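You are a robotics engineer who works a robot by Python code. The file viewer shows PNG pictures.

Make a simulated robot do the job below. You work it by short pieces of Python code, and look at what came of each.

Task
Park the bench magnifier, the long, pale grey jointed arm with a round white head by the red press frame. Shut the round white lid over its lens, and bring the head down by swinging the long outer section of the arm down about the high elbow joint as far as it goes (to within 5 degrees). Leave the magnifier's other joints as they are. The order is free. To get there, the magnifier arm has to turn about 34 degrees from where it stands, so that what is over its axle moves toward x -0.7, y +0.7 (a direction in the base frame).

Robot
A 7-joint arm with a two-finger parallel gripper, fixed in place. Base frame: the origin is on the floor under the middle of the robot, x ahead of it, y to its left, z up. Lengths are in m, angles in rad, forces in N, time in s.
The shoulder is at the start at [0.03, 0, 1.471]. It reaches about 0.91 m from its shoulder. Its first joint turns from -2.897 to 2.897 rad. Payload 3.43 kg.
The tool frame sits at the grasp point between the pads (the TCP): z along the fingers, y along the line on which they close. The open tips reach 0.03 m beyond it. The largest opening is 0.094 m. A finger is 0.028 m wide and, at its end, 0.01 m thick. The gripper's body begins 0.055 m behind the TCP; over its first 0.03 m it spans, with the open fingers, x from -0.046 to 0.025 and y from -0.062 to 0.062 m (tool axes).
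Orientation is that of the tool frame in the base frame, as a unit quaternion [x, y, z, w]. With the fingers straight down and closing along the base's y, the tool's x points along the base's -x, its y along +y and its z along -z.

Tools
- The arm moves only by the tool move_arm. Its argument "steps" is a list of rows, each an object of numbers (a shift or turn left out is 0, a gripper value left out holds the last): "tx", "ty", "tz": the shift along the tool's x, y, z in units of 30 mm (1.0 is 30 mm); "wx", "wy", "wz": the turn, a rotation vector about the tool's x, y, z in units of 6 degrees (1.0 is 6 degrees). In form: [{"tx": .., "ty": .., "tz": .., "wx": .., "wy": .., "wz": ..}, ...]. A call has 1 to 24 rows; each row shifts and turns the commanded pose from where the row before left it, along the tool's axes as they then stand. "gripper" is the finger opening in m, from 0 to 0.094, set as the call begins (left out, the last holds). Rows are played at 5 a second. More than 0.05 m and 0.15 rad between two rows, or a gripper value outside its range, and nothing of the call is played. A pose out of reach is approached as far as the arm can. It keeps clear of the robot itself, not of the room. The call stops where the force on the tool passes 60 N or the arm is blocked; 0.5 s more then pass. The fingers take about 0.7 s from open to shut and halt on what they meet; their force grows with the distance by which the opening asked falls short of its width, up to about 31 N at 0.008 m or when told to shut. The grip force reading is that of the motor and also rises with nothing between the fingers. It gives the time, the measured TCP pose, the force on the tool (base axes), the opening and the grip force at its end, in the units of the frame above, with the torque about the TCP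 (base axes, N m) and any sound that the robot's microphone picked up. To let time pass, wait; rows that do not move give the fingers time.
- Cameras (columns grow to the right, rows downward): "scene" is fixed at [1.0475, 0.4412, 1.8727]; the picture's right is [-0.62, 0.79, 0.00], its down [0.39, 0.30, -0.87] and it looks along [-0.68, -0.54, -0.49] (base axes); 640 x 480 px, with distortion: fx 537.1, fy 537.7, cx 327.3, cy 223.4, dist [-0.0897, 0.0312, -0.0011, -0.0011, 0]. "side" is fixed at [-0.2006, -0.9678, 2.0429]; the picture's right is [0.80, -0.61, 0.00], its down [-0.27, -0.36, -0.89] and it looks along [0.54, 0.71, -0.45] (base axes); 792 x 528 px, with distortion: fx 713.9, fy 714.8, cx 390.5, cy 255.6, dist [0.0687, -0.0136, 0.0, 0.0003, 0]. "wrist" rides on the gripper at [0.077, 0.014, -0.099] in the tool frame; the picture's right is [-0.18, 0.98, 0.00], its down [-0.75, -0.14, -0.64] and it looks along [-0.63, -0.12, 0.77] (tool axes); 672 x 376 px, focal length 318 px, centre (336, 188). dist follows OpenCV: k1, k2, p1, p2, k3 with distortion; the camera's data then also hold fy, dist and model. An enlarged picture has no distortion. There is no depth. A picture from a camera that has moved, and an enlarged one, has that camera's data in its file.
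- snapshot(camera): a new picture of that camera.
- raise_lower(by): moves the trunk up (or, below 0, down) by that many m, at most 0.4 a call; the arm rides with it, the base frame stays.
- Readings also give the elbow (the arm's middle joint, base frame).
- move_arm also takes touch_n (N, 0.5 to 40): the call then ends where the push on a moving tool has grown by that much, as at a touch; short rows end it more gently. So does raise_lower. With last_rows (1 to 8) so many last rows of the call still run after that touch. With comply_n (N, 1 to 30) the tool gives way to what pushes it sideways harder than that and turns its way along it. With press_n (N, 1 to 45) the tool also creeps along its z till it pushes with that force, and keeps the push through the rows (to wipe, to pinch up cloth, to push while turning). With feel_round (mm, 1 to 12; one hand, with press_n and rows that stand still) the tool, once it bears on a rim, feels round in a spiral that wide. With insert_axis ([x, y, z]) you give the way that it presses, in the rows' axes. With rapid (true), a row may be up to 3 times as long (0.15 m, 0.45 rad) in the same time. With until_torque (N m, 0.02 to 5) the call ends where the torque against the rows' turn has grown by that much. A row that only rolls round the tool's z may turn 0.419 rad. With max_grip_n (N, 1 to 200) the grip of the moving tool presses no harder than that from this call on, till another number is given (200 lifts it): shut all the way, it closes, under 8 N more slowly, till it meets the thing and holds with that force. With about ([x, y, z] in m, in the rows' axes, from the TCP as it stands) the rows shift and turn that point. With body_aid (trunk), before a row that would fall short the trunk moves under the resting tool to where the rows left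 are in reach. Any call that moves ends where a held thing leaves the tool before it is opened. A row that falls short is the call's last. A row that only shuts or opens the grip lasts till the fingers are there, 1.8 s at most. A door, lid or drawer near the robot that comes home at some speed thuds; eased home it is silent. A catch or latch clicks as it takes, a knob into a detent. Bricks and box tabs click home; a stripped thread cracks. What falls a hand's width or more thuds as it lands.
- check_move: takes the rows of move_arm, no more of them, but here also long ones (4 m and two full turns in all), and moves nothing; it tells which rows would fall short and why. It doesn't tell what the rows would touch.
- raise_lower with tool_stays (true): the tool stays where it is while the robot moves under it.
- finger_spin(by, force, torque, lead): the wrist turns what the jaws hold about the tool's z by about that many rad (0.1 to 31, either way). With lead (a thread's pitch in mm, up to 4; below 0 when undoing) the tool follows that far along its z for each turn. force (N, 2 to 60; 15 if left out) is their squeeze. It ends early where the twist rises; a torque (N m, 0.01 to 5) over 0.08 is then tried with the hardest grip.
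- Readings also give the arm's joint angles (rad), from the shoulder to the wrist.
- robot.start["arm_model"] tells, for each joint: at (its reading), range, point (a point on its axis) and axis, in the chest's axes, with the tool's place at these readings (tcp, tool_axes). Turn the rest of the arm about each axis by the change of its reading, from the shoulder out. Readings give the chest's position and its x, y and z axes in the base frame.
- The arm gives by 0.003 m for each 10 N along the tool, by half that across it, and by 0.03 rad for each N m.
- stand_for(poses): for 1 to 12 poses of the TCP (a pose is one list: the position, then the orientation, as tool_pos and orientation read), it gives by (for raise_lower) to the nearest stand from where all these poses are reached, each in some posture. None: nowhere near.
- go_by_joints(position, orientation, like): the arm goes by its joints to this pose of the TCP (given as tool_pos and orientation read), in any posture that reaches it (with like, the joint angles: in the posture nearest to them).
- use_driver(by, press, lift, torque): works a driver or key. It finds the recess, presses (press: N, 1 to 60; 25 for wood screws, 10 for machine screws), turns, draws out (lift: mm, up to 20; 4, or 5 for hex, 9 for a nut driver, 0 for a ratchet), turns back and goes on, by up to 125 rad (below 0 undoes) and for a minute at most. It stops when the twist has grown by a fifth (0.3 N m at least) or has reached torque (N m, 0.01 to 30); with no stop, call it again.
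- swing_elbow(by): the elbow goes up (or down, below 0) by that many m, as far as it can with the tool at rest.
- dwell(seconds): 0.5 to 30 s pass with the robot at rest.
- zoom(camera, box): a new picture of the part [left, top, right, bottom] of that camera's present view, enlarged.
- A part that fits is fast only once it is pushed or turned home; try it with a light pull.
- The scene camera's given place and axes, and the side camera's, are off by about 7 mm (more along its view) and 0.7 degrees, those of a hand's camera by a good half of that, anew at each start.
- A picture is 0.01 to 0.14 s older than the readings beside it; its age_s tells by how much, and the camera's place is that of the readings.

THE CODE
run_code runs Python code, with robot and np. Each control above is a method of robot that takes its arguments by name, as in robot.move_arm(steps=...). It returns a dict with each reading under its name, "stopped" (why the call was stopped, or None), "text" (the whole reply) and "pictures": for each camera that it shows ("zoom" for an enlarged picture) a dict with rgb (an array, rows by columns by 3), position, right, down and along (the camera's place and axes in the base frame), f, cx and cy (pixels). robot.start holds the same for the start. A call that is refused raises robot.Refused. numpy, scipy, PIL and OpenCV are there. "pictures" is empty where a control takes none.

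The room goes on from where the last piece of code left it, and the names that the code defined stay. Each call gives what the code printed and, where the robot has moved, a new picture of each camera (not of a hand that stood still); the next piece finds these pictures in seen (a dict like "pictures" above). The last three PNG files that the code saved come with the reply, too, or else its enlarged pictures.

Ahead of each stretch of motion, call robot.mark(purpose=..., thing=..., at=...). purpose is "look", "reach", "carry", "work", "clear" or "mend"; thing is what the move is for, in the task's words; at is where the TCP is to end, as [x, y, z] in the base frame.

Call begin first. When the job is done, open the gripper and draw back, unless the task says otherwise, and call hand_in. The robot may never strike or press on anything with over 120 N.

Request:
begin()

```text
The code runs in /workdir/runs/start0.
time_s: 0.0
tool_pos: [0.3854, 0.0601, 1.6753]
orientation: [0.0, 1.0, 0.0, 0.0]
wrist_force: [0.0, -1.1, 0.3]
moment: [-0.03, 0.02, -0.03]
finger_gap: 0.0939
gripper_force: 0.0
joint angles: [-0.117, -0.035, 0.051, 1.587, 0.002, 1.592, 0.168]
elbow: [0.0556, 0.0037, 1.8366]
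trunk travel left (down, up): [-0.481, 0.109]
chest position: [0.0002, 0.0001, 1.4707]
chest axes: [[1.0, 0.0, -0.0001], [0.0, 1.0, 0.0], [0.0001, 0.0, 1.0]]
at 0 s; pictures: scene, wrist, side
```

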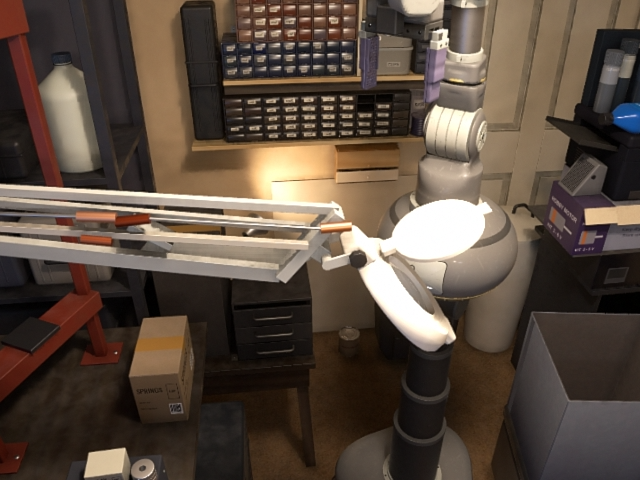

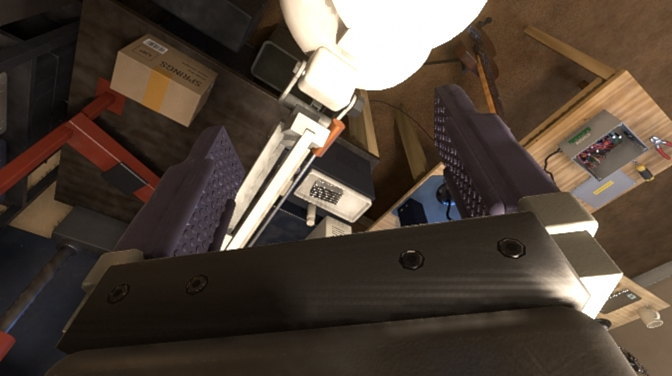

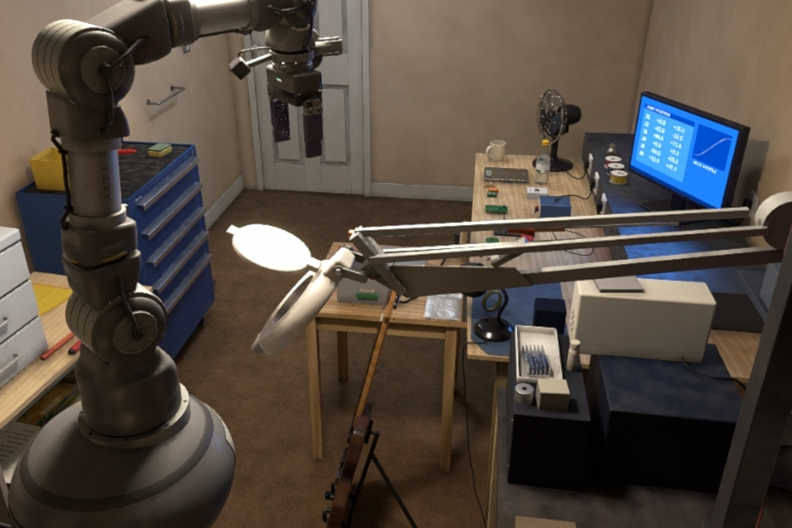

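```python
from PIL import Image
import cv2, json
print(robot.start.keys())
for k,v in robot.start.items():
    if k not in('pictures','text'): print(k,v)
for k,p in robot.start['pictures'].items():
    print(k,{a:b for a,b in p.items() if a!='rgb'})
Z={}
def zoom(name,cam,box):
    r=robot.zoom(camera=cam,box=box)
    p=r['pictures']['zoom']; Z[name]=p
    Image.fromarray(p['rgb']).save(name+'.png')
    print(name,p['rgb'].shape,{a:b for a,b in p.items() if a!='rgb'})
    return p
zoom('sc_head','scene',[290,180,510,360])
zoom('si_head','side',[210,200,430,370])
zoom('si_arm','side',[572,150,792,320])
```

```text
dict_keys(['stopped', 'text', 'time_s', 'tool_pos', 'orientation', 'wrist_force', 'moment', 'finger_gap', 'gripper_force', 'joint angles', 'elbow', 'trunk travel left (down, up)', 'chest position', 'chest axes', 'pictures', 'arm_model'])
stopped None
time_s 0.0
tool_pos [0.3854, 0.0601, 1.6753]
orientation [0.0, 1.0, 0.0, 0.0]
wrist_force [0.0, -1.1, 0.3]
moment [-0.03, 0.02, -0.03]
finger_gap 0.0939
gripper_force 0.0
joint angles [-0.117, -0.035, 0.051, 1.587, 0.002, 1.592, 0.168]
elbow [0.0556, 0.0037, 1.8366]
trunk travel left (down, up) [-0.481, 0.109]
chest position [0.0002, 0.0001, 1.4707]
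chest axes [[1.0, 0.0, -0.0001], [0.0, 1.0, 0.0], [0.0001, 0.0, 1.0]]
arm_model {'at': [-0.11764, -0.03543, 0.05044, 1.58616, 0.00209, 1.59087, 0.16738], 'range': [[-2.86234, 2.86234], [-1.46608, 2.05949], [-2.56563, 2.56563], [0.03491, 2.56563], [-2.86234, 2.86234], [-2.00713, 2.00713], [-3.00197, 3.00197]], 'point': [[0.0298, 0.0, -0.1654], [0.0298, 0.0, 0.0002], [0.0259, -0.0005, 0.1094], [0.0539, 0.0047, 0.3653], [0.1591, 0.0227, 0.405], [0.3843, 0.0609, 0.4097], [0.3843, 0.0609, 0.3397]], 'axis': [[0.0001, 0.0, -1.0], [-0.1174, 0.9931, 0.0], [-0.0354, -0.0042, 0.9994], [-0.1674, 0.9859, -0.0018], [0.9857, 0.1674, 0.0202], [-0.1674, 0.9859, 0.0003], [0.0001, 0.0003, -1.0]], 'slides': [False, False, False, False, False, False, False], 'tcp': [0.3843, 0.061, 0.2047], 'tool_axes': [[-1.0, -0.0009, -0.0001], [-0.0009, 1.0, 0.0003], [0.0001, 0.0003, -1.0]]}
scene {'position': array([1.0475, 0.4412, 1.8727]), 'right': array([-0.6171,  0.7869,  0.    ]), 'down': array([ 0.3886,  0.3048, -0.8696]), 'along': array([-0.6842, -0.5366, -0.4938]), 'f': 537.1, 'cx': 327.3, 'cy': 223.4, 'fy': 537.7, 'dist': array([-0.0897,  0.0312, -0.0011, -0.0011,  0.    ]), 'model': 'radial', 'age_s': 0.087}
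wrist {'position': array([0.3074, 0.0733, 1.7759]), 'right': array([ 1.846e-01,  9.829e-01, -6.000e-04]), 'down': array([ 0.7534, -0.1412,  0.6422]), 'along': array([ 0.6311, -0.119 , -0.7666]), 'f': 318.0, 'cx': 336.0, 'cy': 188.0, 'age_s': 0.017}
side {'position': array([-0.2006, -0.9678,  2.0429]), 'right': array([ 0.796 , -0.6053,  0.    ]), 'down': array([-0.2727, -0.3587, -0.8927]), 'along': array([ 0.5404,  0.7106, -0.4506]), 'f': 713.9, 'cx': 390.5, 'cy': 255.6, 'fy': 714.8, 'dist': array([ 0.0687, -0.0136,  0.    ,  0.0003,  0.    ]), 'model': 'radial', 'age_s': 0.068}
sc_head (480, 640, 3) {'position': array([1.0475, 0.4412, 1.8727]), 'right': array([-0.6171,  0.7869,  0.    ]), 'down': array([ 0.3886,  0.3048, -0.8696]), 'along': array([-0.6842, -0.5366, -0.4938]), 'f': 1410.8, 'cx': 124.9, 'cy': 114.9, 'age_s': 0.087}
si_head (524, 792, 3) {'position': array([-0.2006, -0.9678,  2.0429]), 'right': array([ 0.796 , -0.6053,  0.    ]), 'down': array([-0.2727, -0.3587, -0.8927]), 'along': array([ 0.5404,  0.7106, -0.4506]), 'f': 2205.2, 'cx': 612.6, 'cy': 171.4, 'age_s': 0.068}
si_arm (524, 792, 3) {'position': array([-0.2006, -0.9678,  2.0429]), 'right': array([ 0.796 , -0.6053,  0.    ]), 'down': array([-0.2727, -0.3587, -0.8927]), 'along': array([ 0.5404,  0.7106, -0.4506]), 'f': 2213.8, 'cx': -475.3, 'cy': 325.2, 'age_s': 0.068}
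at 0 s; pictures: sc_head.png, si_head.png, si_arm.png
```

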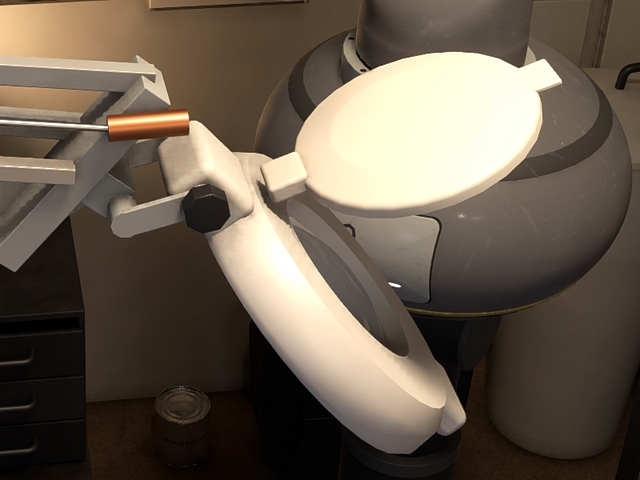

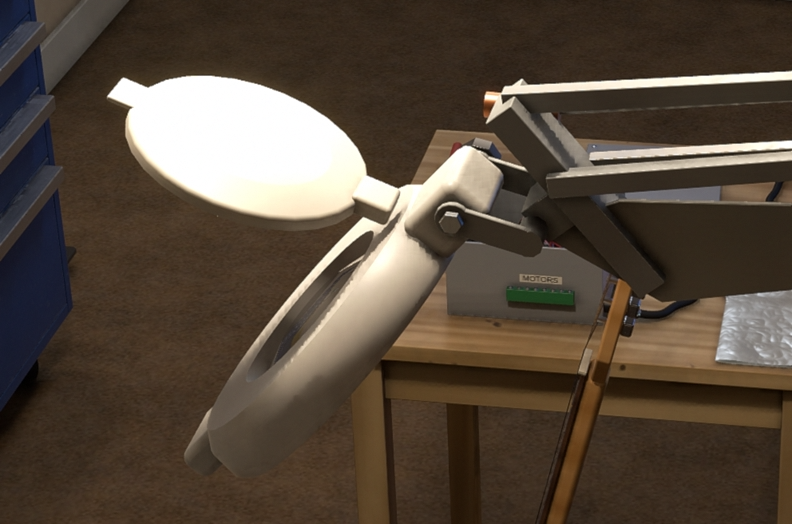

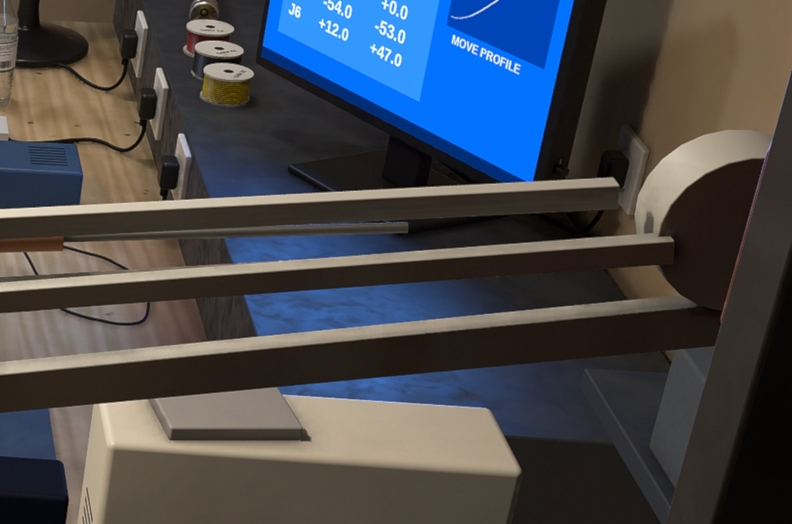

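```python
zoom('sc_arm','scene',[0,130,240,310])
zoom('sc_arm2','scene',[180,160,380,310])
zoom('si_arm2','side',[340,180,600,350])
```

```text
sc_arm (480, 640, 3) {'position': array([1.0475, 0.4412, 1.8727]), 'right': array([-0.6171,  0.7869,  0.    ]), 'down': array([ 0.3886,  0.3048, -0.8696]), 'along': array([-0.6842, -0.5366, -0.4938]), 'f': 1374.0, 'cx': 863.7, 'cy': 248.1, 'age_s': 0.087}
sc_arm2 (480, 640, 3) {'position': array([1.0475, 0.4412, 1.8727]), 'right': array([-0.6171,  0.7869,  0.    ]), 'down': array([ 0.3886,  0.3048, -0.8696]), 'along': array([-0.6842, -0.5366, -0.4938]), 'f': 1706.6, 'cx': 471.8, 'cy': 202.5, 'age_s': 0.087}
si_arm2 (524, 792, 3) {'position': array([-0.2006, -0.9678,  2.0429]), 'right': array([ 0.796 , -0.6053,  0.    ]), 'down': array([-0.2727, -0.3587, -0.8927]), 'along': array([ 0.5404,  0.7106, -0.4506]), 'f': 2184.9, 'cx': 154.5, 'cy': 233.0, 'age_s': 0.068}
at 0 s; pictures: sc_arm.png, sc_arm2.png, si_arm2.png
```

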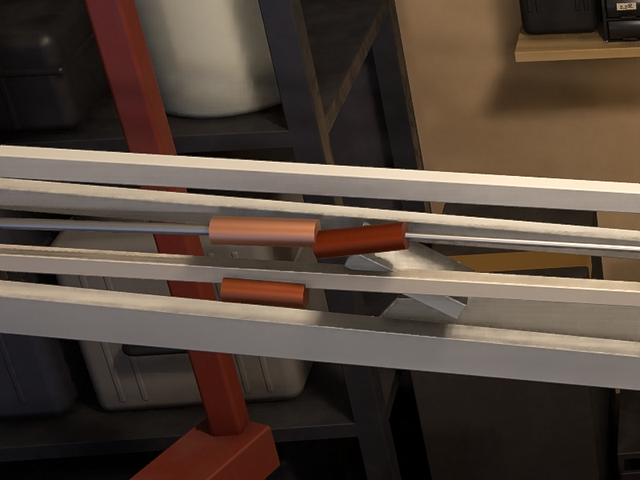

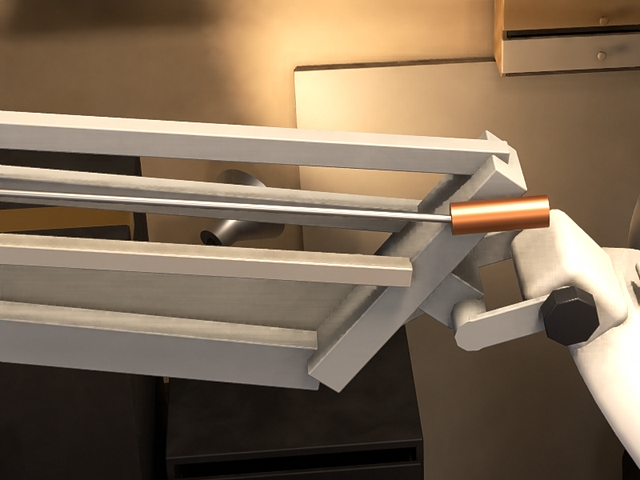

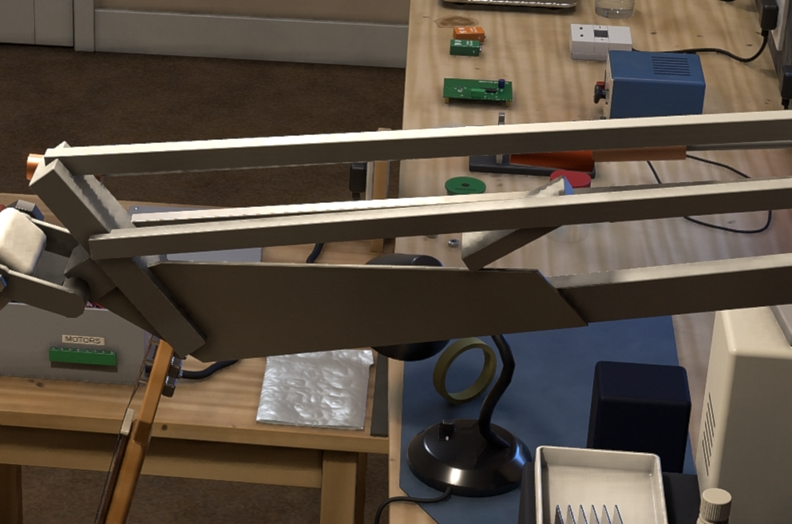

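```python
zoom('wr1','wrist',[200,0,520,200])
for c in('scene','side'):
    im=Image.fromarray(robot.start['pictures'][c]['rgb']); im=im.resize((im.width*2,im.height*2),Image.LANCZOS)
    a=(np.array(im)/255.)**0.6*255
    Image.fromarray(a.astype('uint8')).save(c+'_big.png')
```

```text
wr1 (376, 672, 3) {'position': array([0.3074, 0.0733, 1.7759]), 'right': array([ 1.846e-01,  9.829e-01, -6.000e-04]), 'down': array([ 0.7534, -0.1412,  0.6422]), 'along': array([ 0.6311, -0.119 , -0.7666]), 'f': 597.8, 'cx': 290.9, 'cy': 353.4, 'age_s': 0.017}
at 0 s; pictures: wr1.png, scene_big.png, side_big.png
```

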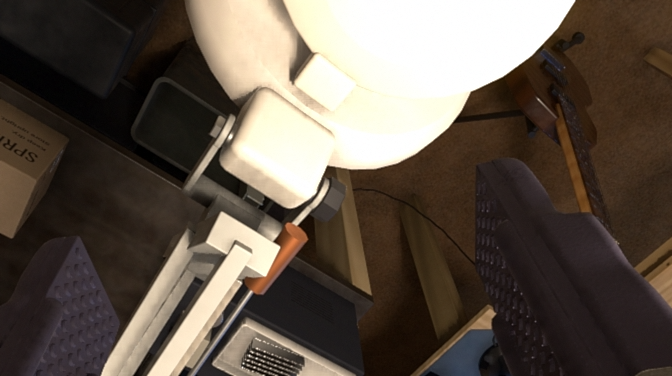

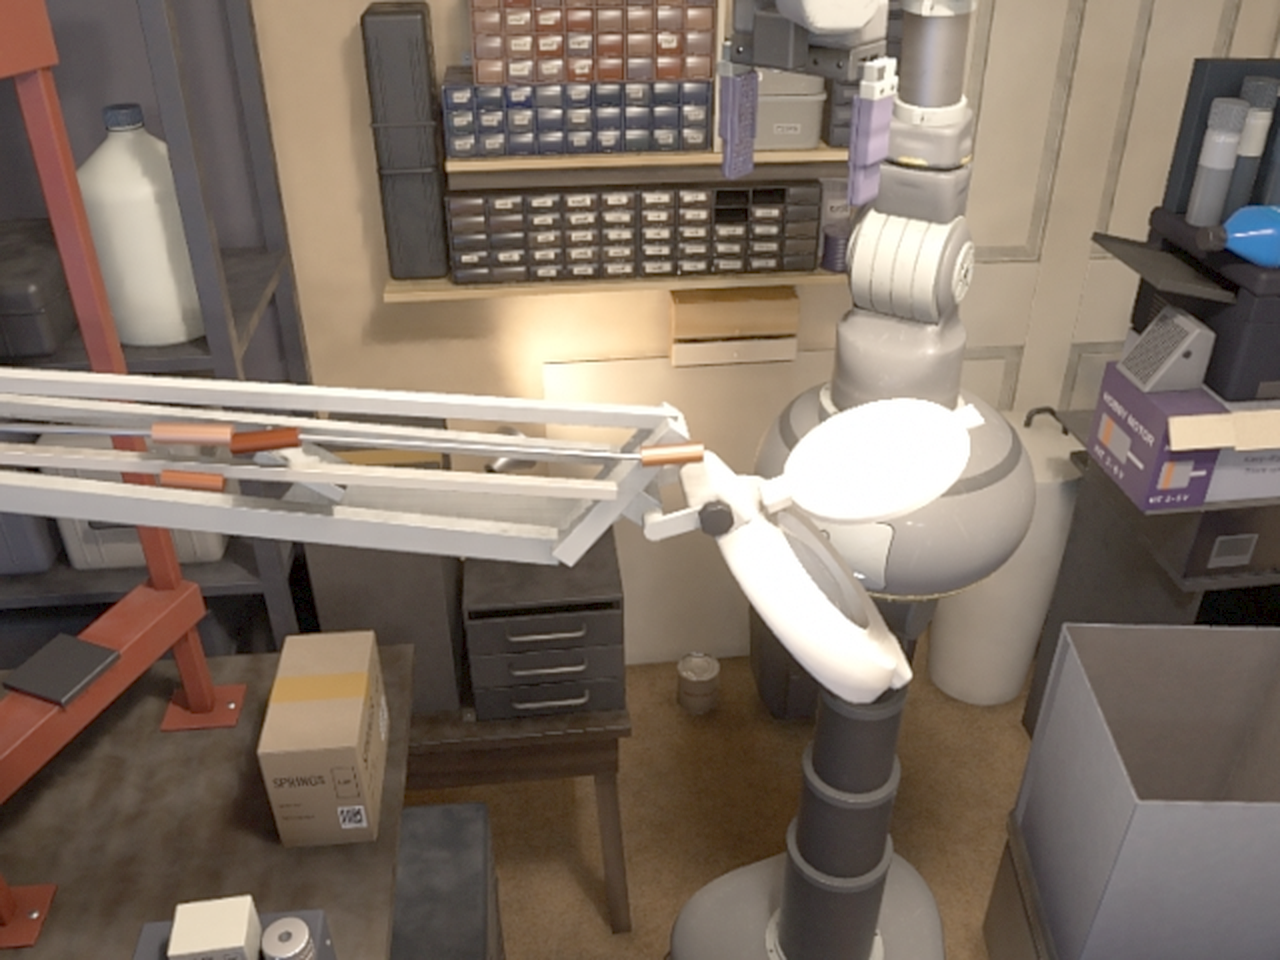

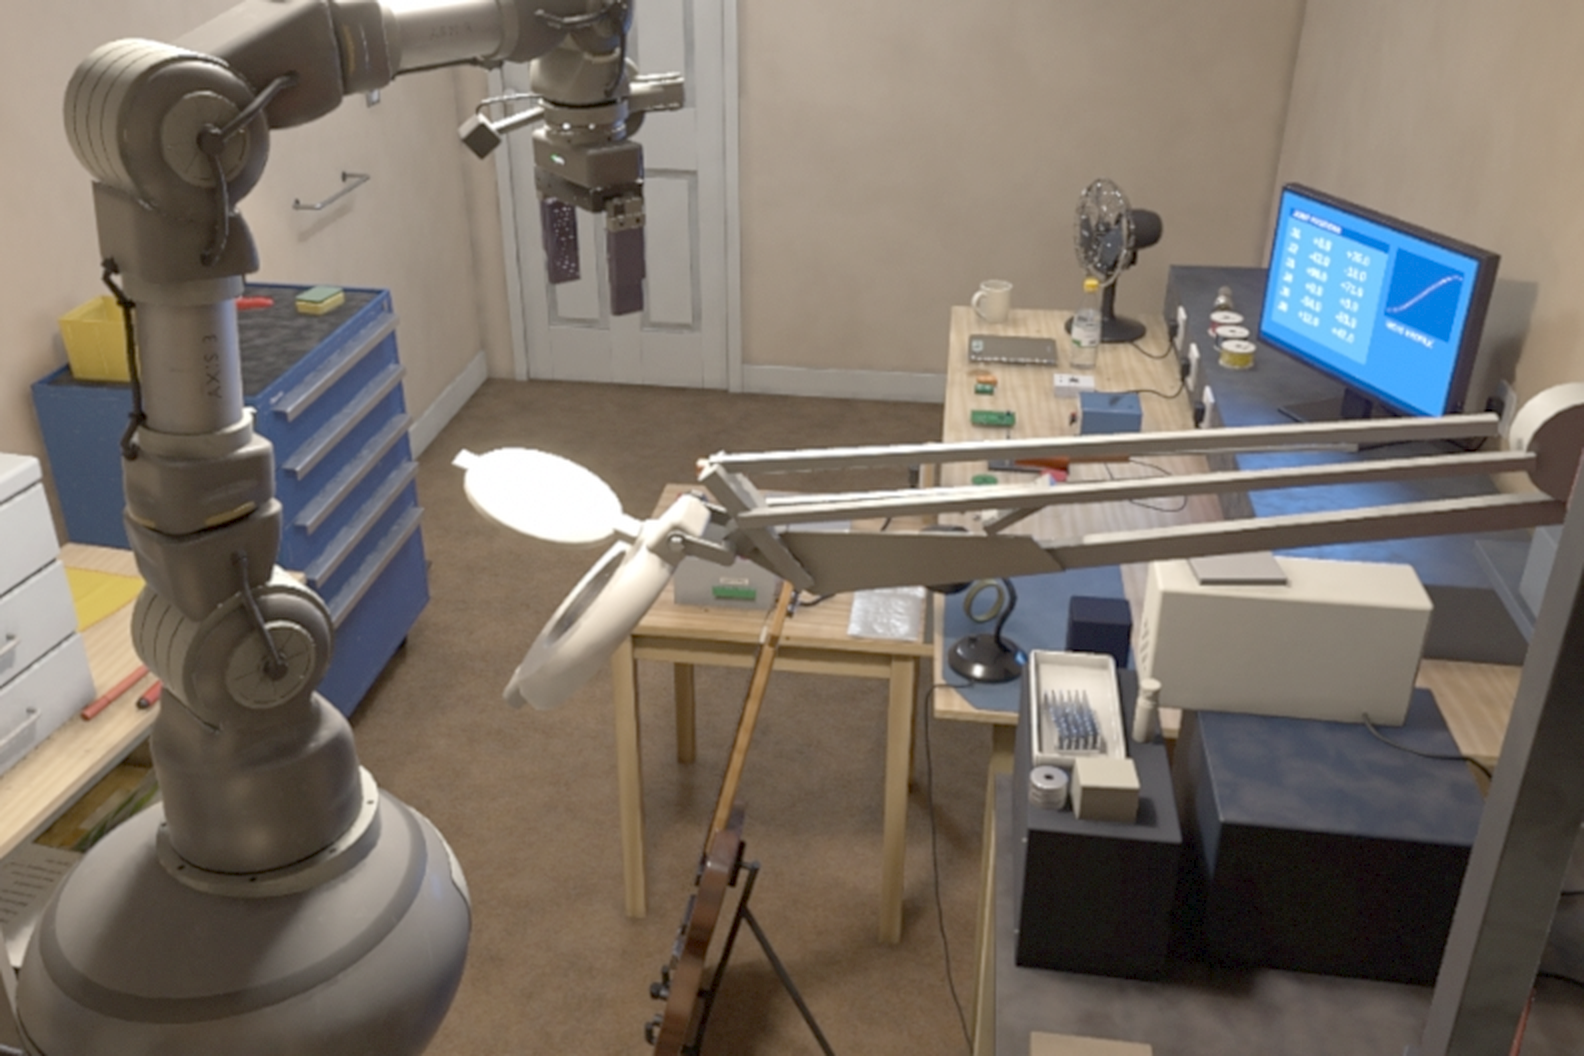

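```python
np.set_printoptions(precision=4,suppress=True)
for c in('scene','side','wrist'): Z[c]=robot.start['pictures'][c]
def ray(p,uv):
    if isinstance(p,str): p=Z[p]
    if 'dist' in p:
        K=np.array([[p['f'],0,p['cx']],[0,p.get('fy',p['f']),p['cy']],[0,0,1.]])
        x,y=cv2.undistortPoints(np.array([[uv]],float),K,np.array(p['dist']))[0,0]
    else:
        x=(uv[0]-p['cx'])/p['f']; y=(uv[1]-p['cy'])/p['f']
    d=np.array(p['along'])+x*np.array(p['right'])+y*np.array(p['down'])
    return np.array(p['position']),d/np.linalg.norm(d)
def proj(p,X):
    if isinstance(p,str): p=Z[p]
    X=np.atleast_2d(X)-np.array(p['position'])
    c=np.stack([X@p['right'],X@p['down'],X@p['along']],1)
    K=np.array([[p['f'],0,p['cx']],[0,p.get('fy',p['f']),p['cy']],[0,0,1.]])
    return cv2.projectPoints(c,np.zeros(3),np.zeros(3),K,np.array(p.get('dist',np.zeros(5))))[0][:,0]
def tri(*obs):
    A=np.zeros((3,3));b=np.zeros(3);rs=[]
    for p,uv in obs:
        o,d=ray(p,uv);M=np.eye(3)-np.outer(d,d);A+=M;b+=M@o;rs.append((o,M))
    X=np.linalg.solve(A,b)
    return X,[round(float(np.linalg.norm(M@(X-o))),4) for o,M in rs]
print('tab1',tri(('sc_head',(546,60)),('si_head',(107,96))))
print('tab2',tri(('sc_head',(562,81)),('si_head',(124,78))))
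print('hinge block',tri(('sc_head',(283,168)),('si_head',(377,192)),('wr1',(325,80))))
print('top bar end',tri(('sc_arm2',(507,145)),('si_arm2',(49,152)),('wr1',(243,247))))
print('nose',tri(('sc_head',(452,422)),('si_head',(200,455))))
print('knob',tri(('sc_head',(205,210)),('wr1',(337,203))))
print('bolt',tri(('si_head',(451,222)),('wr1',(214,126))))
print('copper end',tri(('sc_head',(189,121)),('si_head',(486,104)),('wr1',(297,233))))
for s in(1,-1):
    for dx in (-.014,.014):
        P=np.array([0.3854+dx,0.0601+s*.052,1.6753-.03]);print(P,proj('scene',P),proj('side',P))
zoom('sc_f','scene',[345,20,465,110]);zoom('si_f','side',[250,85,370,165])
for s in(1,-1):
    for dx in (-.014,.014):
        P=np.array([0.3854+dx,0.0601+s*.047,1.6753-.03]);print(P,proj('sc_f',P),proj('si_f',P))
```

```text
tab1 (array([0.2896, 0.1752, 1.4819]), [0.0041, 0.0041])
tab2 (array([0.3096, 0.1937, 1.4819]), [0.0038, 0.0038])
hinge block (array([0.41  , 0.0708, 1.4222]), [0.006, 0.0027, 0.0045])
top bar end (array([0.467 , 0.0142, 1.495 ]), [0.0055, 0.0032, 0.0062])
nose (array([0.3243, 0.166 , 1.2135]), [0.0058, 0.0058])
knob (array([0.4835, 0.0649, 1.4239]), [0.0062, 0.0062])
bolt (array([0.419 , 0.0068, 1.4279]), [0.0012, 0.0012])
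copper end (array([0.4735, 0.0437, 1.4736]), [0.005, 0.0028, 0.004])
[0.3714 0.1121 1.6453] [[439.4449 106.0215]] [[277.3833 148.0093]]
[0.3994 0.1121 1.6453] [[429.9154 110.7746]] [[291.3183 145.014 ]]
[0.3714 0.0081 1.6453] [[377.8117  92.8925]] [[308.5508 164.0251]]
[0.3994 0.0081 1.6453] [[367.3617  97.0261]] [[322.919  160.6317]]
sc_f (480, 640, 3) {'position': array([1.0475, 0.4412, 1.8727]), 'right': array([-0.6171,  0.7869,  0.    ]), 'down': array([ 0.3886,  0.3048, -0.8696]), 'along': array([-0.6842, -0.5366, -0.4938]), 'f': 2772.3, 'cx': -88.1, 'cy': 1066.6, 'age_s': 0.087}
si_f (524, 792, 3) {'position': array([-0.2006, -0.9678,  2.0429]), 'right': array([ 0.796 , -0.6053,  0.    ]), 'down': array([-0.2727, -0.3587, -0.8927]), 'along': array([ 0.5404,  0.7106, -0.4506]), 'f': 4698.0, 'cx': 923.7, 'cy': 1116.8, 'age_s': 0.068}
[0.3714 0.1071 1.6453] [[479.1778 453.3678]] [[190.8168 416.6032]]
[0.3994 0.1071 1.6453] [[428.7908 478.4248]] [[282.1965 396.6563]]
[0.3714 0.0131 1.6453] [[188.7503 393.0916]] [[375.0357 510.7871]]
[0.3994 0.0131 1.6453] [[134.5153 415.0692]] [[469.1781 488.543 ]]
at 0 s; pictures: sc_f.png, si_f.png
```

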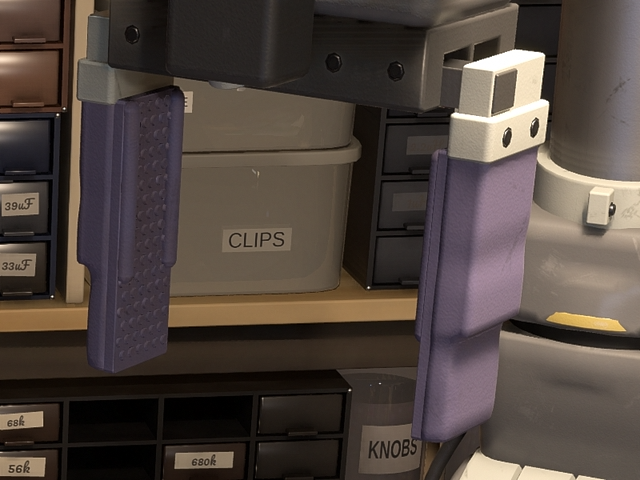

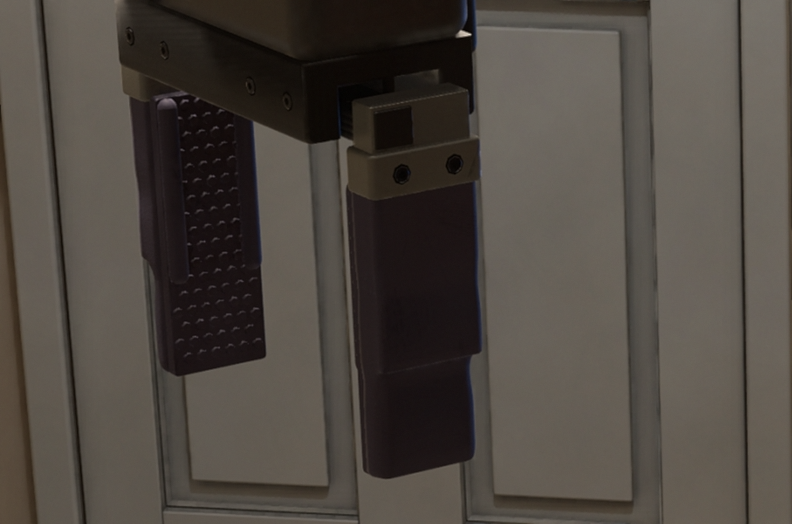

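```python
for dz in(.03,.02):
  for s in(1,-1):
    for dx in (-.014,.014):
        P=np.array([0.3854+dx,0.0601+s*.047,1.6753-dz]);print(P,proj('wr1',P),proj('wrist',P))
zoom('wr2','wrist',[260,20,420,170])
zoom('sc_h2','scene',[305,195,415,280])
zoom('si_h2','side',[295,218,425,305])
```

```text
[0.3714 0.1071 1.6453] [[488.4996 176.3357]] [[441.1132  93.8105]]
[0.3994 0.1071 1.6453] [[485.893  278.4367]] [[439.7266 148.1232]]
[0.3714 0.0131 1.6453] [[ 99.512  243.4785]] [[234.1911 129.5272]]
[0.3994 0.0131 1.6453] [[138.6542 331.4962]] [[255.0128 176.3483]]
[0.3714 0.1071 1.6553] [[500.2308 195.6005]] [[447.3536 104.0585]]
[0.3994 0.1071 1.6553] [[496.0726 300.7207]] [[445.1417 159.9772]]
[0.3714 0.0131 1.6553] [[ 89.007  264.8805]] [[228.6029 140.912 ]]
[0.3994 0.0131 1.6553] [[131.2295 354.779 ]] [[251.0632 188.7335]]
wr2 (376, 672, 3) {'position': array([0.3074, 0.0733, 1.7759]), 'right': array([ 0.1846,  0.9829, -0.0006]), 'down': array([ 0.7534, -0.1412,  0.6422]), 'along': array([ 0.6311, -0.119 , -0.7666]), 'f': 797.1, 'cx': 326.0, 'cy': 421.1, 'age_s': 0.017}
sc_h2 (480, 640, 3) {'position': array([1.0475, 0.4412, 1.8727]), 'right': array([-0.6171,  0.7869,  0.    ]), 'down': array([ 0.3886,  0.3048, -0.8696]), 'along': array([-0.6842, -0.5366, -0.4938]), 'f': 3024.9, 'cx': 134.8, 'cy': 160.1, 'age_s': 0.087}
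si_h2 (524, 792, 3) {'position': array([-0.2006, -0.9678,  2.0429]), 'right': array([ 0.796 , -0.6053,  0.    ]), 'down': array([-0.2727, -0.3587, -0.8927]), 'along': array([ 0.5404,  0.7106, -0.4506]), 'f': 4301.7, 'cx': 579.4, 'cy': 226.2, 'age_s': 0.068}
at 0 s; pictures: wr2.png, sc_h2.png, si_h2.png
```

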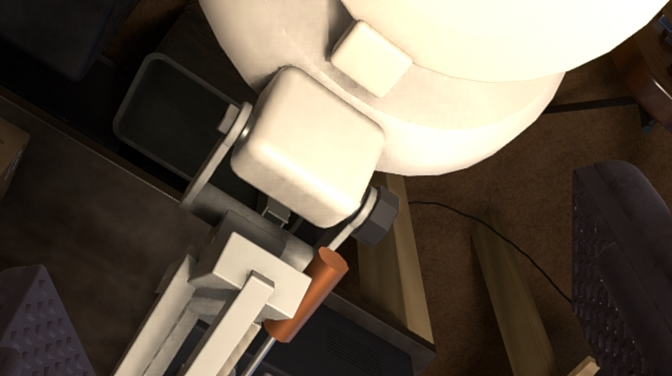

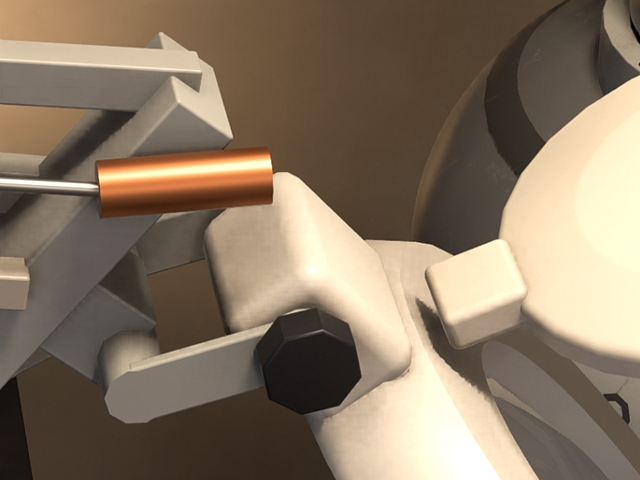

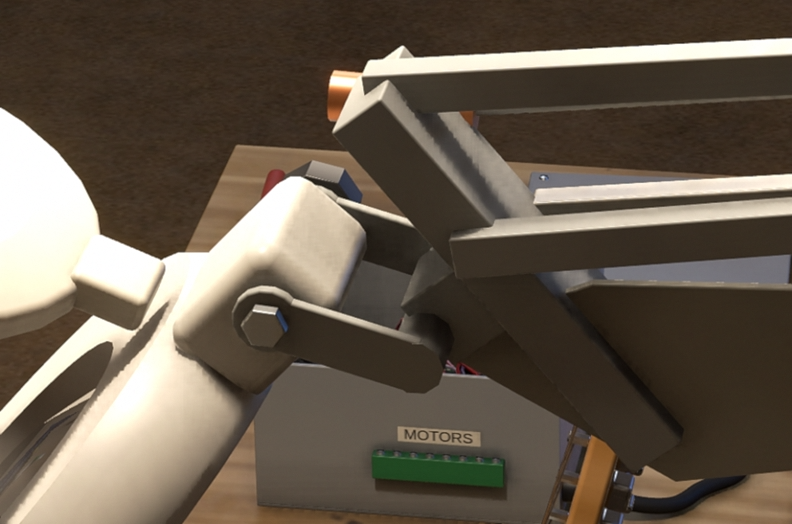

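```python
from scipy.optimize import least_squares
from scipy.spatial.transform import Rotation as Rot
zoom('sc_tab','scene',[400,185,510,268])
zoom('si_tab','side',[215,205,345,292])
zoom('si_elb','side',[690,185,792,270])
```

```text
sc_tab (480, 640, 3) {'position': array([1.0475, 0.4412, 1.8727]), 'right': array([-0.6171,  0.7869,  0.    ]), 'down': array([ 0.3886,  0.3048, -0.8696]), 'along': array([-0.6842, -0.5366, -0.4938]), 'f': 3068.0, 'cx': -416.3, 'cy': 221.6, 'age_s': 0.087}
si_tab (524, 792, 3) {'position': array([-0.2006, -0.9678,  2.0429]), 'right': array([ 0.796 , -0.6053,  0.    ]), 'down': array([-0.2727, -0.3587, -0.8927]), 'along': array([ 0.5404,  0.7106, -0.4506]), 'f': 4305.8, 'cx': 1060.2, 'cy': 304.5, 'age_s': 0.068}
si_elb (524, 792, 3) {'position': array([-0.2006, -0.9678,  2.0429]), 'right': array([ 0.796 , -0.6053,  0.    ]), 'down': array([-0.2727, -0.3587, -0.8927]), 'along': array([ 0.5404,  0.7106, -0.4506]), 'f': 4458.0, 'cx': -1756.7, 'cy': 434.6, 'age_s': 0.068}
at 0 s; pictures: sc_tab.png, si_tab.png, si_elb.png
```

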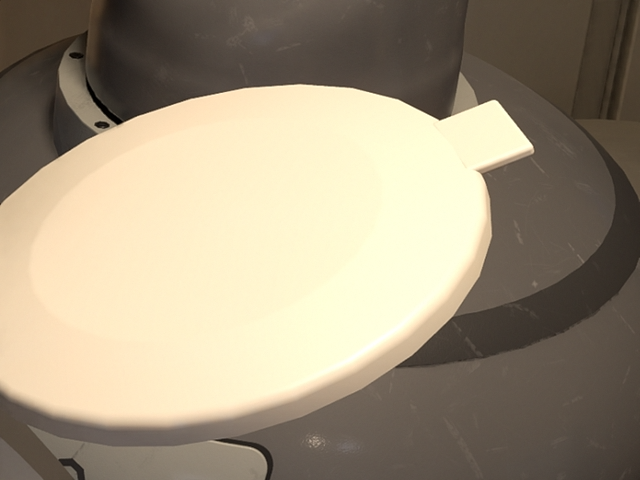

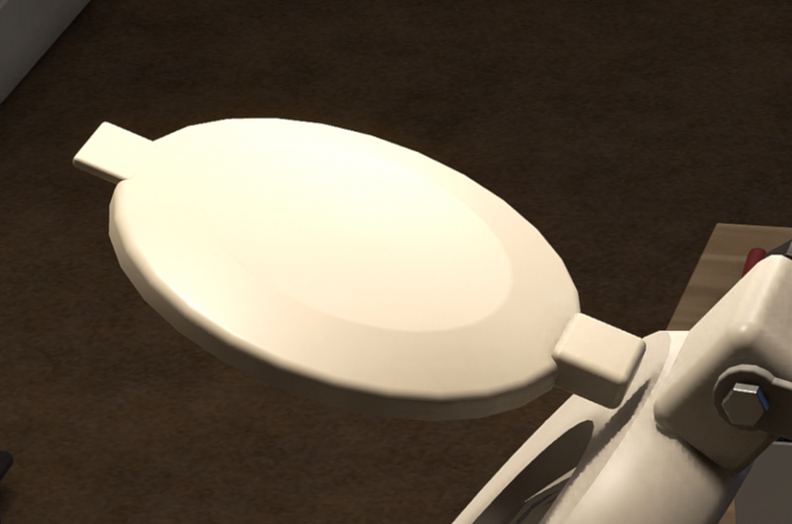

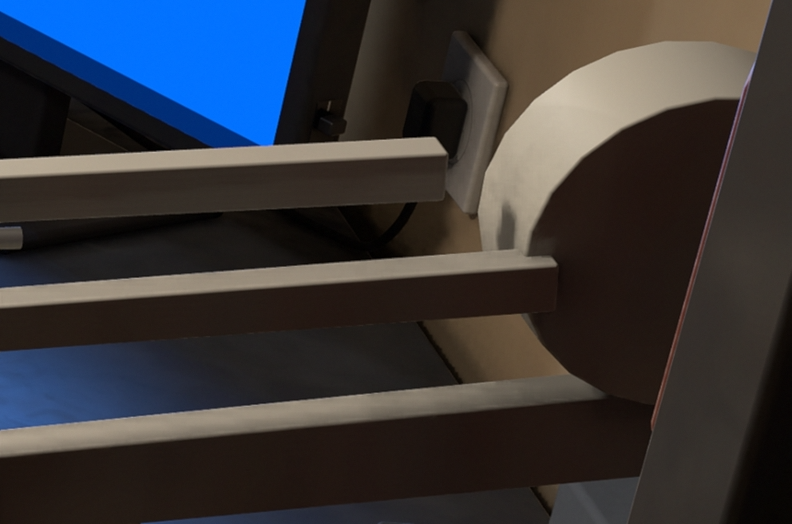

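```python
def camof(n): return {'sc':0,'si':1,'wr':2}[n[:2]]
feats={
'BL':[('sc_h2',(161,32)),('si_h2',(387,82)),('wr2',(214,270))],
'BR':[('sc_h2',(176,77)),('si_h2',(403,46)),('wr2',(292,319))],
'FR':[('sc_h2',(232,138)),('wr2',(311,281))],
'FL':[('si_h2',(333,131)),('wr2',(233,233))],
'TL':[('sc_h2',(196,51)),('si_h2',(363,77)),('wr2',(251,276))],
'TR':[('sc_h2',(201,69)),('si_h2',(369,60)),('wr2',(274,289))],
'cu':[('sc_h2',(272,175)),('si_h2',(331,96)),('wr2',(333,262))],
'tabL':[('sc_tab',(496,100)),('si_tab',(73,160))],
'tabR':[('sc_tab',(534,150)),('si_tab',(105,122))],
'hbBL':[('sc_h2',(426,268)),('si_tab',(623,383)),('wr2',(331,60))],
'hbBR':[('sc_h2',(452,321)),('si_tab',(645,340)),('wr2',(383,97))],
'hbFL':[('sc_h2',(503,238)),('si_tab',(553,355)),('wr2',(360,19))],
'hbFR':[('sc_h2',(527,291)),('si_tab',(578,313)),('wr2',(413,60))],
}
known=[('sc_f',(167,352),[0.3714,0.0131,1.6453]),('sc_f',(113,373),[0.3994,0.0131,1.6453]),('sc_f',(412,436),[0.3994,0.1071,1.6453]),
('si_f',(177,376),[0.3714,0.1071,1.6453]),('si_f',(266,357),[0.3994,0.1071,1.6453]),('si_f',(364,470),[0.3714,0.0131,1.6453]),
('wr1',(476,165),[0.3714,0.1071,1.6453]),('wr1',(79,236),[0.3714,0.0131,1.6453])]
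def corr(p,c):
    q=dict(p);B=np.array([p['right'],p['down'],p['along']]).T
    B2=B@Rot.from_rotvec(c[3:]).as_matrix()
    q['position']=np.array(p['position'])+B@c[:3];q['right'],q['down'],q['along']=B2.T
    return q
names=list(feats)
def res(x):
    C=x[:18].reshape(3,6);P=x[18:].reshape(-1,3);r=[]
    for n,X in zip(names,P):
        for im,uv in feats[n]: r+=list((proj(corr(Z[im],C[camof(im)]),X)[0]-uv)/2.)
    for im,uv,X in known: r+=list((proj(corr(Z[im],C[camof(im)]),np.array(X))[0]-uv)/5.)
    sg=np.array([[.005,.005,.008,.008,.008,.008]]*2+[[.003,.003,.004,.005,.005,.005]])
    return np.r_[r,(C/sg).ravel()]
x0=np.r_[np.zeros(18),np.concatenate([tri(*feats[n])[0] for n in names])]
s=least_squares(res,x0);CC=s.x[:18].reshape(3,6);PP=dict(zip(names,s.x[18:].reshape(-1,3)))
print(s.cost,CC,np.abs(s.fun).max())
for n in names: print(n,PP[n])
def cz(n): return corr(Z[n],CC[camof(n)])
def ctri(*obs): return tri(*[(cz(n),uv) for n,uv in obs])
# top bar line: intersect planes
def plane(n,a,b):
    o,d1=ray(cz(n),a);_,d2=ray(cz(n),b);nn=np.cross(d1,d2);return o,nn/np.linalg.norm(nn)
def plane2(a,b):
    o,d1=ray(cz(a[0]),a[1]);_,d2=ray(cz(b[0]),b[1]);nn=np.cross(d1,d2);return o,nn/np.linalg.norm(nn)
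o1,n1=plane2(('sc_h2',(196,51)),('sc_arm',(0,145)))
o2,n2=plane2(('si_h2',(363,77)),('si_elb',(447,154)))
d=np.cross(n1,n2);d/=np.linalg.norm(d);print('bar dir',d,np.degrees(np.arctan2(d[1],d[0])))
tab=(PP['tabL']+PP['tabR'])/2;T=(PP['TL']+PP['TR'])/2
print(tab-T,np.degrees(np.arctan2(*(tab-T)[[1,0]])))
o,dd=ray(cz('si_elb'),(447,154));t=(o1-o)@n1/(dd@n1);print('bar back end',o+t*dd)
```

```text
42.28744131024 [[ 0.0005  0.0069 -0.002  -0.0065  0.0064 -0.0001]
 [-0.0002  0.0037  0.0076 -0.0042  0.0022 -0.0026]
 [ 0.0033  0.0015  0.0025 -0.0017  0.0001 -0.0003]] 3.987818626402003
BL [0.4658 0.0014 1.4858]
BR [0.4889 0.0245 1.4869]
FR [0.4821 0.0375 1.4714]
FL [0.4533 0.0101 1.4721]
TL [0.4678 0.0149 1.4842]
TR [0.4757 0.0228 1.4846]
cu [0.4785 0.0482 1.4623]
tabL [0.2927 0.1814 1.4692]
tabR [0.3135 0.2014 1.469 ]
hbBL [0.413  0.0586 1.4048]
hbBR [0.4332 0.0794 1.4051]
hbFL [0.3972 0.074  1.4132]
hbFR [0.4178 0.094  1.4132]
bar dir [ 0.6956 -0.7075  0.125 ] -45.48646749581449
[-0.1687  0.1725 -0.0153] 134.3549103374448
bar back end [ 0.9282 -0.4535  1.5669]
at 0 s; pictures: none, as the robot has not moved
```

```python
hd=np.radians(134.5);U=np.array([np.cos(hd),np.sin(hd),0]);W=np.array([np.sin(hd),-np.cos(hd),0]);EZ=np.array([0,0,1.])
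O=np.array([T[0],T[1],0])
def L(X): X=np.array(X)-O;return np.array([X@U,X@W,X[2]])
def G(s,w,z): return O+s*U+w*W+z*EZ
def onw(n,uv,w):
    o,d=ray(cz(n),uv);t=(w-(o-O)@W)/(d@W);return L(o+t*d)
for n in names: print(n,L(PP[n]))
print('side cam',L(Z['side']['position']),'scene cam',L(Z['scene']['position']),'shoulder',L([.03,0,1.471]))
# elbow disc near face
pts=[(738,98),(700,101),(660,111),(620,130),(582,160),(552,197),(532,237),(527,257),(531,320),(545,352),(572,378),(606,396),(650,404)]
far=[(752,52),(712,42),(672,41),(625,50),(585,64),(548,88),(515,122),(490,162),(478,205),(483,250)]
def circ(P):
    A=np.c_[2*P,np.ones(len(P))];c=np.linalg.lstsq(A,(P**2).sum(1),rcond=None)[0];return c[:2],np.sqrt(c[2]+c[:2]@c[:2])
for w in(.015,.02,.025):
    print(w,circ(np.array([onw('si_elb',p,-w)[[0,2]] for p in pts])),circ(np.array([onw('si_elb',p,w)[[0,2]] for p in far])))
print('topbar back',onw('si_elb',(447,154),-.006),onw('si_elb',(444,200),-.006),onw('si_elb',(435,137),.006))
print('topbar front',onw('si_h2',(363,77),-.006),onw('si_h2',(420,113),-.006),onw('si_h2',(790,54),-.006),onw('si_h2',(790,97),-.006))
for nm,obs in {
 'nose':[('sc_head',(452,422)),('si_head',(200,455))],
 'midbarR end':[('sc_h2',(24,258)),('si_h2',(535,203))],
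 'midbarL end':[('si_h2',(450,239)),('wr2',(186,255))],
 'bolt':[('si_h2',(262,326)),('wr2',(226,116))],
 'knob':[('sc_h2',(309,370)),('wr2',(388,220))],
 'red-copper end':[('sc_arm',(210,229)),('si_arm2',(686,150))],
 'red end':[('sc_arm',(407,234)),('si_arm2',(511,157))],
 'strut top':[('sc_arm',(365,224)),('si_arm2',(565,179))],
}.items():
    X,e=ctri(*obs);print(nm,L(X),e)
for uv in[(165,262),(537,269),(588,323),(200,361)]: print('plate',onw('si_arm2',uv,-.02))
for uv in[(316,330),(318,388),(0,300),(0,318),(0,362)]: print('lowbar',onw('sc_arm2',uv,.01))
for uv in[(450,217),(0,193)]: print('rod',onw('sc_arm2',uv,.025))
for uv in[(395,452),(437,435),(448,380),(408,355),(280,200),(205,237),(262,155)]: print('head',uv,onw('sc_head',uv,0))
for uv in[(240,478),(210,450),(185,455),(210,412),(250,378),(375,232),(400,187)]: print('head',uv,onw('si_head',uv,0))
print('cream box',ctri(('scene',(127,448)),('side',(541,395))),'knurl',ctri(('scene',(143,467)),('side',(524,389))))
```

```text
BL [-0.0083 -0.0165  1.4858]
BR [-0.008   0.0162  1.4869]
FR [0.0061 0.0205 1.4714]
FL [ 0.0067 -0.0193  1.4721]
TL [-0.     -0.0055  1.4842]
TR [0.     0.0055 1.4846]
cu [0.0162 0.0254 1.4623]
tabL [ 0.2414 -0.0138  1.4692]
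tabR [0.2411 0.015  1.469 ]
hbBL [ 0.0695 -0.014   1.4048]
hbBR [0.0702 0.0149 1.4051]
hbFL [ 0.0916 -0.0145  1.4132]
hbFR [0.0914 0.0142 1.4132]
side cam [-0.2325 -1.1711  2.0429] scene cam [-0.1023  0.7067  1.8727] shoulder [ 0.2962 -0.3283  1.471 ]
0.015 (array([-0.7242,  1.5461]), np.float64(0.04504618108880863)) (array([-0.7195,  1.5504]), np.float64(0.04436105890251017))
0.02 (array([-0.7221,  1.5482]), np.float64(0.04485050392311405)) (array([-0.7216,  1.5484]), np.float64(0.044548865056372296))
0.025 (array([-0.7199,  1.5503]), np.float64(0.04465482675750694)) (array([-0.7237,  1.5463]), np.float64(0.04473667121019754))
topbar back [-0.6567 -0.006   1.567 ] [-0.6588 -0.006   1.5538] [-0.657   0.006   1.5669]
topbar front [ 0.     -0.006   1.4843] [-0.0174 -0.006   1.4734] [-0.1294 -0.006   1.5008] [-0.1298 -0.006   1.4867]
nose [0.2112 0.0057 1.1989] [0.0011, 0.0011]
midbarR end [-0.0493  0.0154  1.4346] [0.0, 0.0]
midbarL end [-0.0301 -0.026   1.4419] [0.0005, 0.0005]
bolt [ 0.0259 -0.0403  1.4149] [0.0002, 0.0002]
knob [0.0256 0.0495 1.4146] [0.0017, 0.0017]
red-copper end [-0.3763  0.0234  1.5023] [0.0015, 0.0015]
red end [-0.2753  0.0204  1.4916] [0.0005, 0.0005]
strut top [-0.3045 -0.0006  1.4886] [0.0015, 0.0015]
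plate [-0.0748 -0.02    1.4268]
plate [-0.2937 -0.02    1.4394]
plate [-0.3261 -0.02    1.406 ]
plate [-0.0967 -0.02    1.3602]
lowbar [-0.0957  0.01    1.3925]
lowbar [-0.0961  0.01    1.3574]
lowbar [-0.2445  0.01    1.4211]
lowbar [-0.2458  0.01    1.4109]
lowbar [-0.2492  0.01    1.3855]
rod [-0.0306  0.025   1.4617]
rod [-0.2339  0.025   1.4875]
head (395, 452) [ 0.1744 -0.      1.1691]
head (437, 435) [0.2033 0.     1.1819]
head (448, 380) [0.2052 0.     1.2315]
head (408, 355) [0.1745 0.     1.2562]
head (280, 200) [0.0793 0.     1.3875]
head (205, 237) [0.0332 0.     1.3634]
head (262, 155) [0.0662 0.     1.421 ]
head (240, 478) [0.1839 0.     1.1877]
head (210, 450) [ 0.2029 -0.      1.2081]
head (185, 455) [ 0.2205 -0.      1.2024]
head (210, 412) [0.2004 0.     1.2383]
head (250, 378) [ 0.1712 -0.      1.2673]
head (375, 232) [ 0.0829 -0.      1.3821]
head (400, 187) [ 0.0657 -0.      1.4148]
cream box (array([ 0.7981, -0.186 ,  1.0824]), [0.0014, 0.0014]) knurl (array([ 0.7985, -0.1408,  1.0703]), [0.0002, 0.0002])
at 0 s; pictures: none, as the robot has not moved
```

```python
zoom('sc_ring','scene',[350,245,480,355])
zoom('si_ring','side',[232,262,362,360])
def onplane(n,uv,p0,ang):
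    e=np.cos(ang)*U+np.sin(ang)*EZ;nn=-np.sin(ang)*U+np.cos(ang)*EZ
    o,d=ray(cz(n),uv);P0=G(p0[0],0,p0[1]);t=((P0-o)@nn)/(d@nn);X=o+t*d-P0
    return np.array([X@e,X@W])
flat=[('sc_tab',p) for p in[(30,250),(42,295),(75,325),(140,342),(230,332),(300,300),(360,245),(383,195),(365,150),(315,125),(240,120),(160,138),(90,175)]]+[('si_tab',p) for p in[(512,275),(500,305),(465,325),(410,331),(340,318),(280,288),(500,240),(460,200)]]
def rf(x,obs): return [np.linalg.norm(onplane(n,uv,x[:2],x[2])-[0,x[3]])-x[4] for n,uv in obs]
s=least_squares(rf,[.15,1.44,.36,0,.045],args=(flat,));print(s.x,np.degrees(s.x[2]),np.abs(s.fun).max())
print(onw('si_tab',(618,408),-.014),onw('si_tab',(555,388),-.014),onw('si_tab',(627,380),-.014),onw('sc_h2',(453,349),.014),onw('sc_h2',(520,318),.014))
```

```text
sc_ring (480, 640, 3) {'position': array([1.0475, 0.4412, 1.8727]), 'right': array([-0.6171,  0.7869,  0.    ]), 'down': array([ 0.3886,  0.3048, -0.8696]), 'along': array([-0.6842, -0.5366, -0.4938]), 'f': 2306.6, 'cx': -61.5, 'cy': -92.7, 'age_s': 0.087}
si_ring (524, 792, 3) {'position': array([-0.2006, -0.9678,  2.0429]), 'right': array([ 0.796 , -0.6053,  0.    ]), 'down': array([-0.2727, -0.3587, -0.8927]), 'along': array([ 0.5404,  0.7106, -0.4506]), 'f': 3823.3, 'cx': 895.1, 'cy': -34.1, 'age_s': 0.068}
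[0.1557 1.4424 0.3788 0.0008 0.0495] 21.702274488535586 0.0013749083033463907
[ 0.0719 -0.014   1.3958] [ 0.0918 -0.014   1.4013] [ 0.0686 -0.014   1.406 ] [0.0717 0.014  1.3951] [0.0904 0.014  1.4042]
at 0 s; pictures: sc_ring.png, si_ring.png
```

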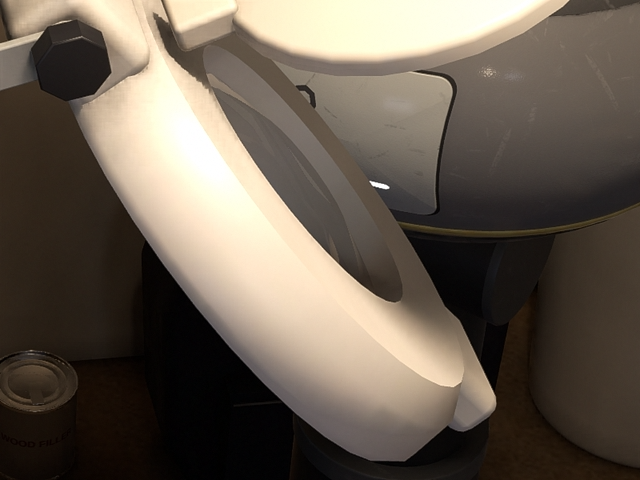

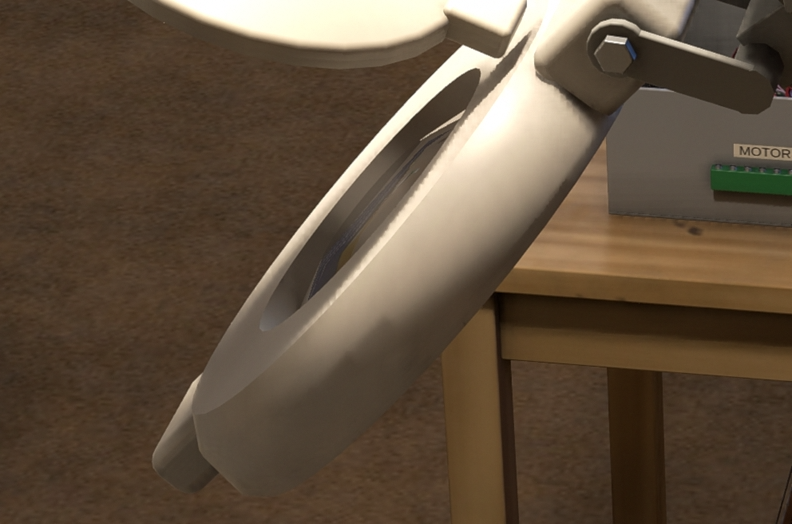

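```python
rim=[('sc_ring',p) for p in[(203,55),(212,45),(240,57),(285,100),(340,165),(380,228),(401,280),(398,300),(380,298),(340,267),(290,210),(240,140),(210,82)]]+[('si_ring',p) for p in[(479,72),(465,70),(420,105),(370,155),(320,220),(280,280),(261,320),(266,331),(300,310),(360,245),(420,175),(465,112)]]
s=least_squares(rf,[.13,1.32,-.92,0,.065],args=(rim,));print(s.x,np.degrees(s.x[2]),np.abs(s.fun).max())
Z['sc0']=Z['scene'];Z['si0']=Z['side'];Z['wr0']=Z['wrist']
# springs box top corners
print(ctri(('sc0',(187,316)),('wr0',(119,51))))
print(ctri(('sc0',(143,319)),('wr0',(110,86))))
print(ctri(('sc0',(180,373)),('wr0',(202,91)),('si0',(516,517))))
print(ctri(('sc0',(129,377)),('wr0',(189,127)),('si0',(576,523))))
print('bottom',ctri(('sc0',(188,419)),('wr0',(217,73))))
print('bench corner',ctri(('wr0',(380,158)),('si0',(497,387))))
def onz(n,uv,z):
    o,d=ray(cz(n),uv);return o+(z-o[2])/d[2]*d
for z in(.8,.85,.9):print(z,onz('sc0',(207,323),z),onz('sc0',(196,479),z),onz('si0',(492,527),z),onz('si0',(498,388),z),onz('wr0',(380,158),z),onz('wr0',(130,5),z))
```

```text
[ 0.1277  1.3266 -0.8432  0.0016  0.0629] -48.31444350951853 0.006795654057122791
(array([ 0.4458, -0.4636,  1.0035]), [0.0, 0.0])
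(array([ 0.5194, -0.5436,  0.9984]), [0.0017, 0.0017])
(array([ 0.5785, -0.3286,  0.9934]), [0.0031, 0.006, 0.0043])
(array([ 0.6604, -0.405 ,  0.9968]), [0.0031, 0.0041, 0.0026])
bottom (array([ 0.5815, -0.3292,  0.8482]), [0.0003, 0.0003])
bench corner (array([0.984 , 0.1095, 0.834 ]), [0.0041, 0.0041])
0.8 [ 0.2866 -0.6041  0.8   ] [ 0.6572 -0.2228  0.8   ] [ 0.6652 -0.2015  0.8   ] [1.0221 0.1359 0.8   ] [1.0033 0.1117 0.8   ] [ 0.3795 -0.5034  0.8   ]
0.85 [ 0.3225 -0.555   0.85  ] [ 0.6757 -0.1916  0.85  ] [ 0.6303 -0.2323  0.85  ] [0.9728 0.0914 0.85  ] [0.9677 0.1098 0.85  ] [ 0.376  -0.4737  0.85  ]
0.9 [ 0.3583 -0.5059  0.9   ] [ 0.6941 -0.1603  0.9   ] [ 0.5954 -0.2632  0.9   ] [0.9235 0.047  0.9   ] [0.9322 0.108  0.9   ] [ 0.3724 -0.444   0.9   ]
at 0 s; pictures: none, as the robot has not moved
```

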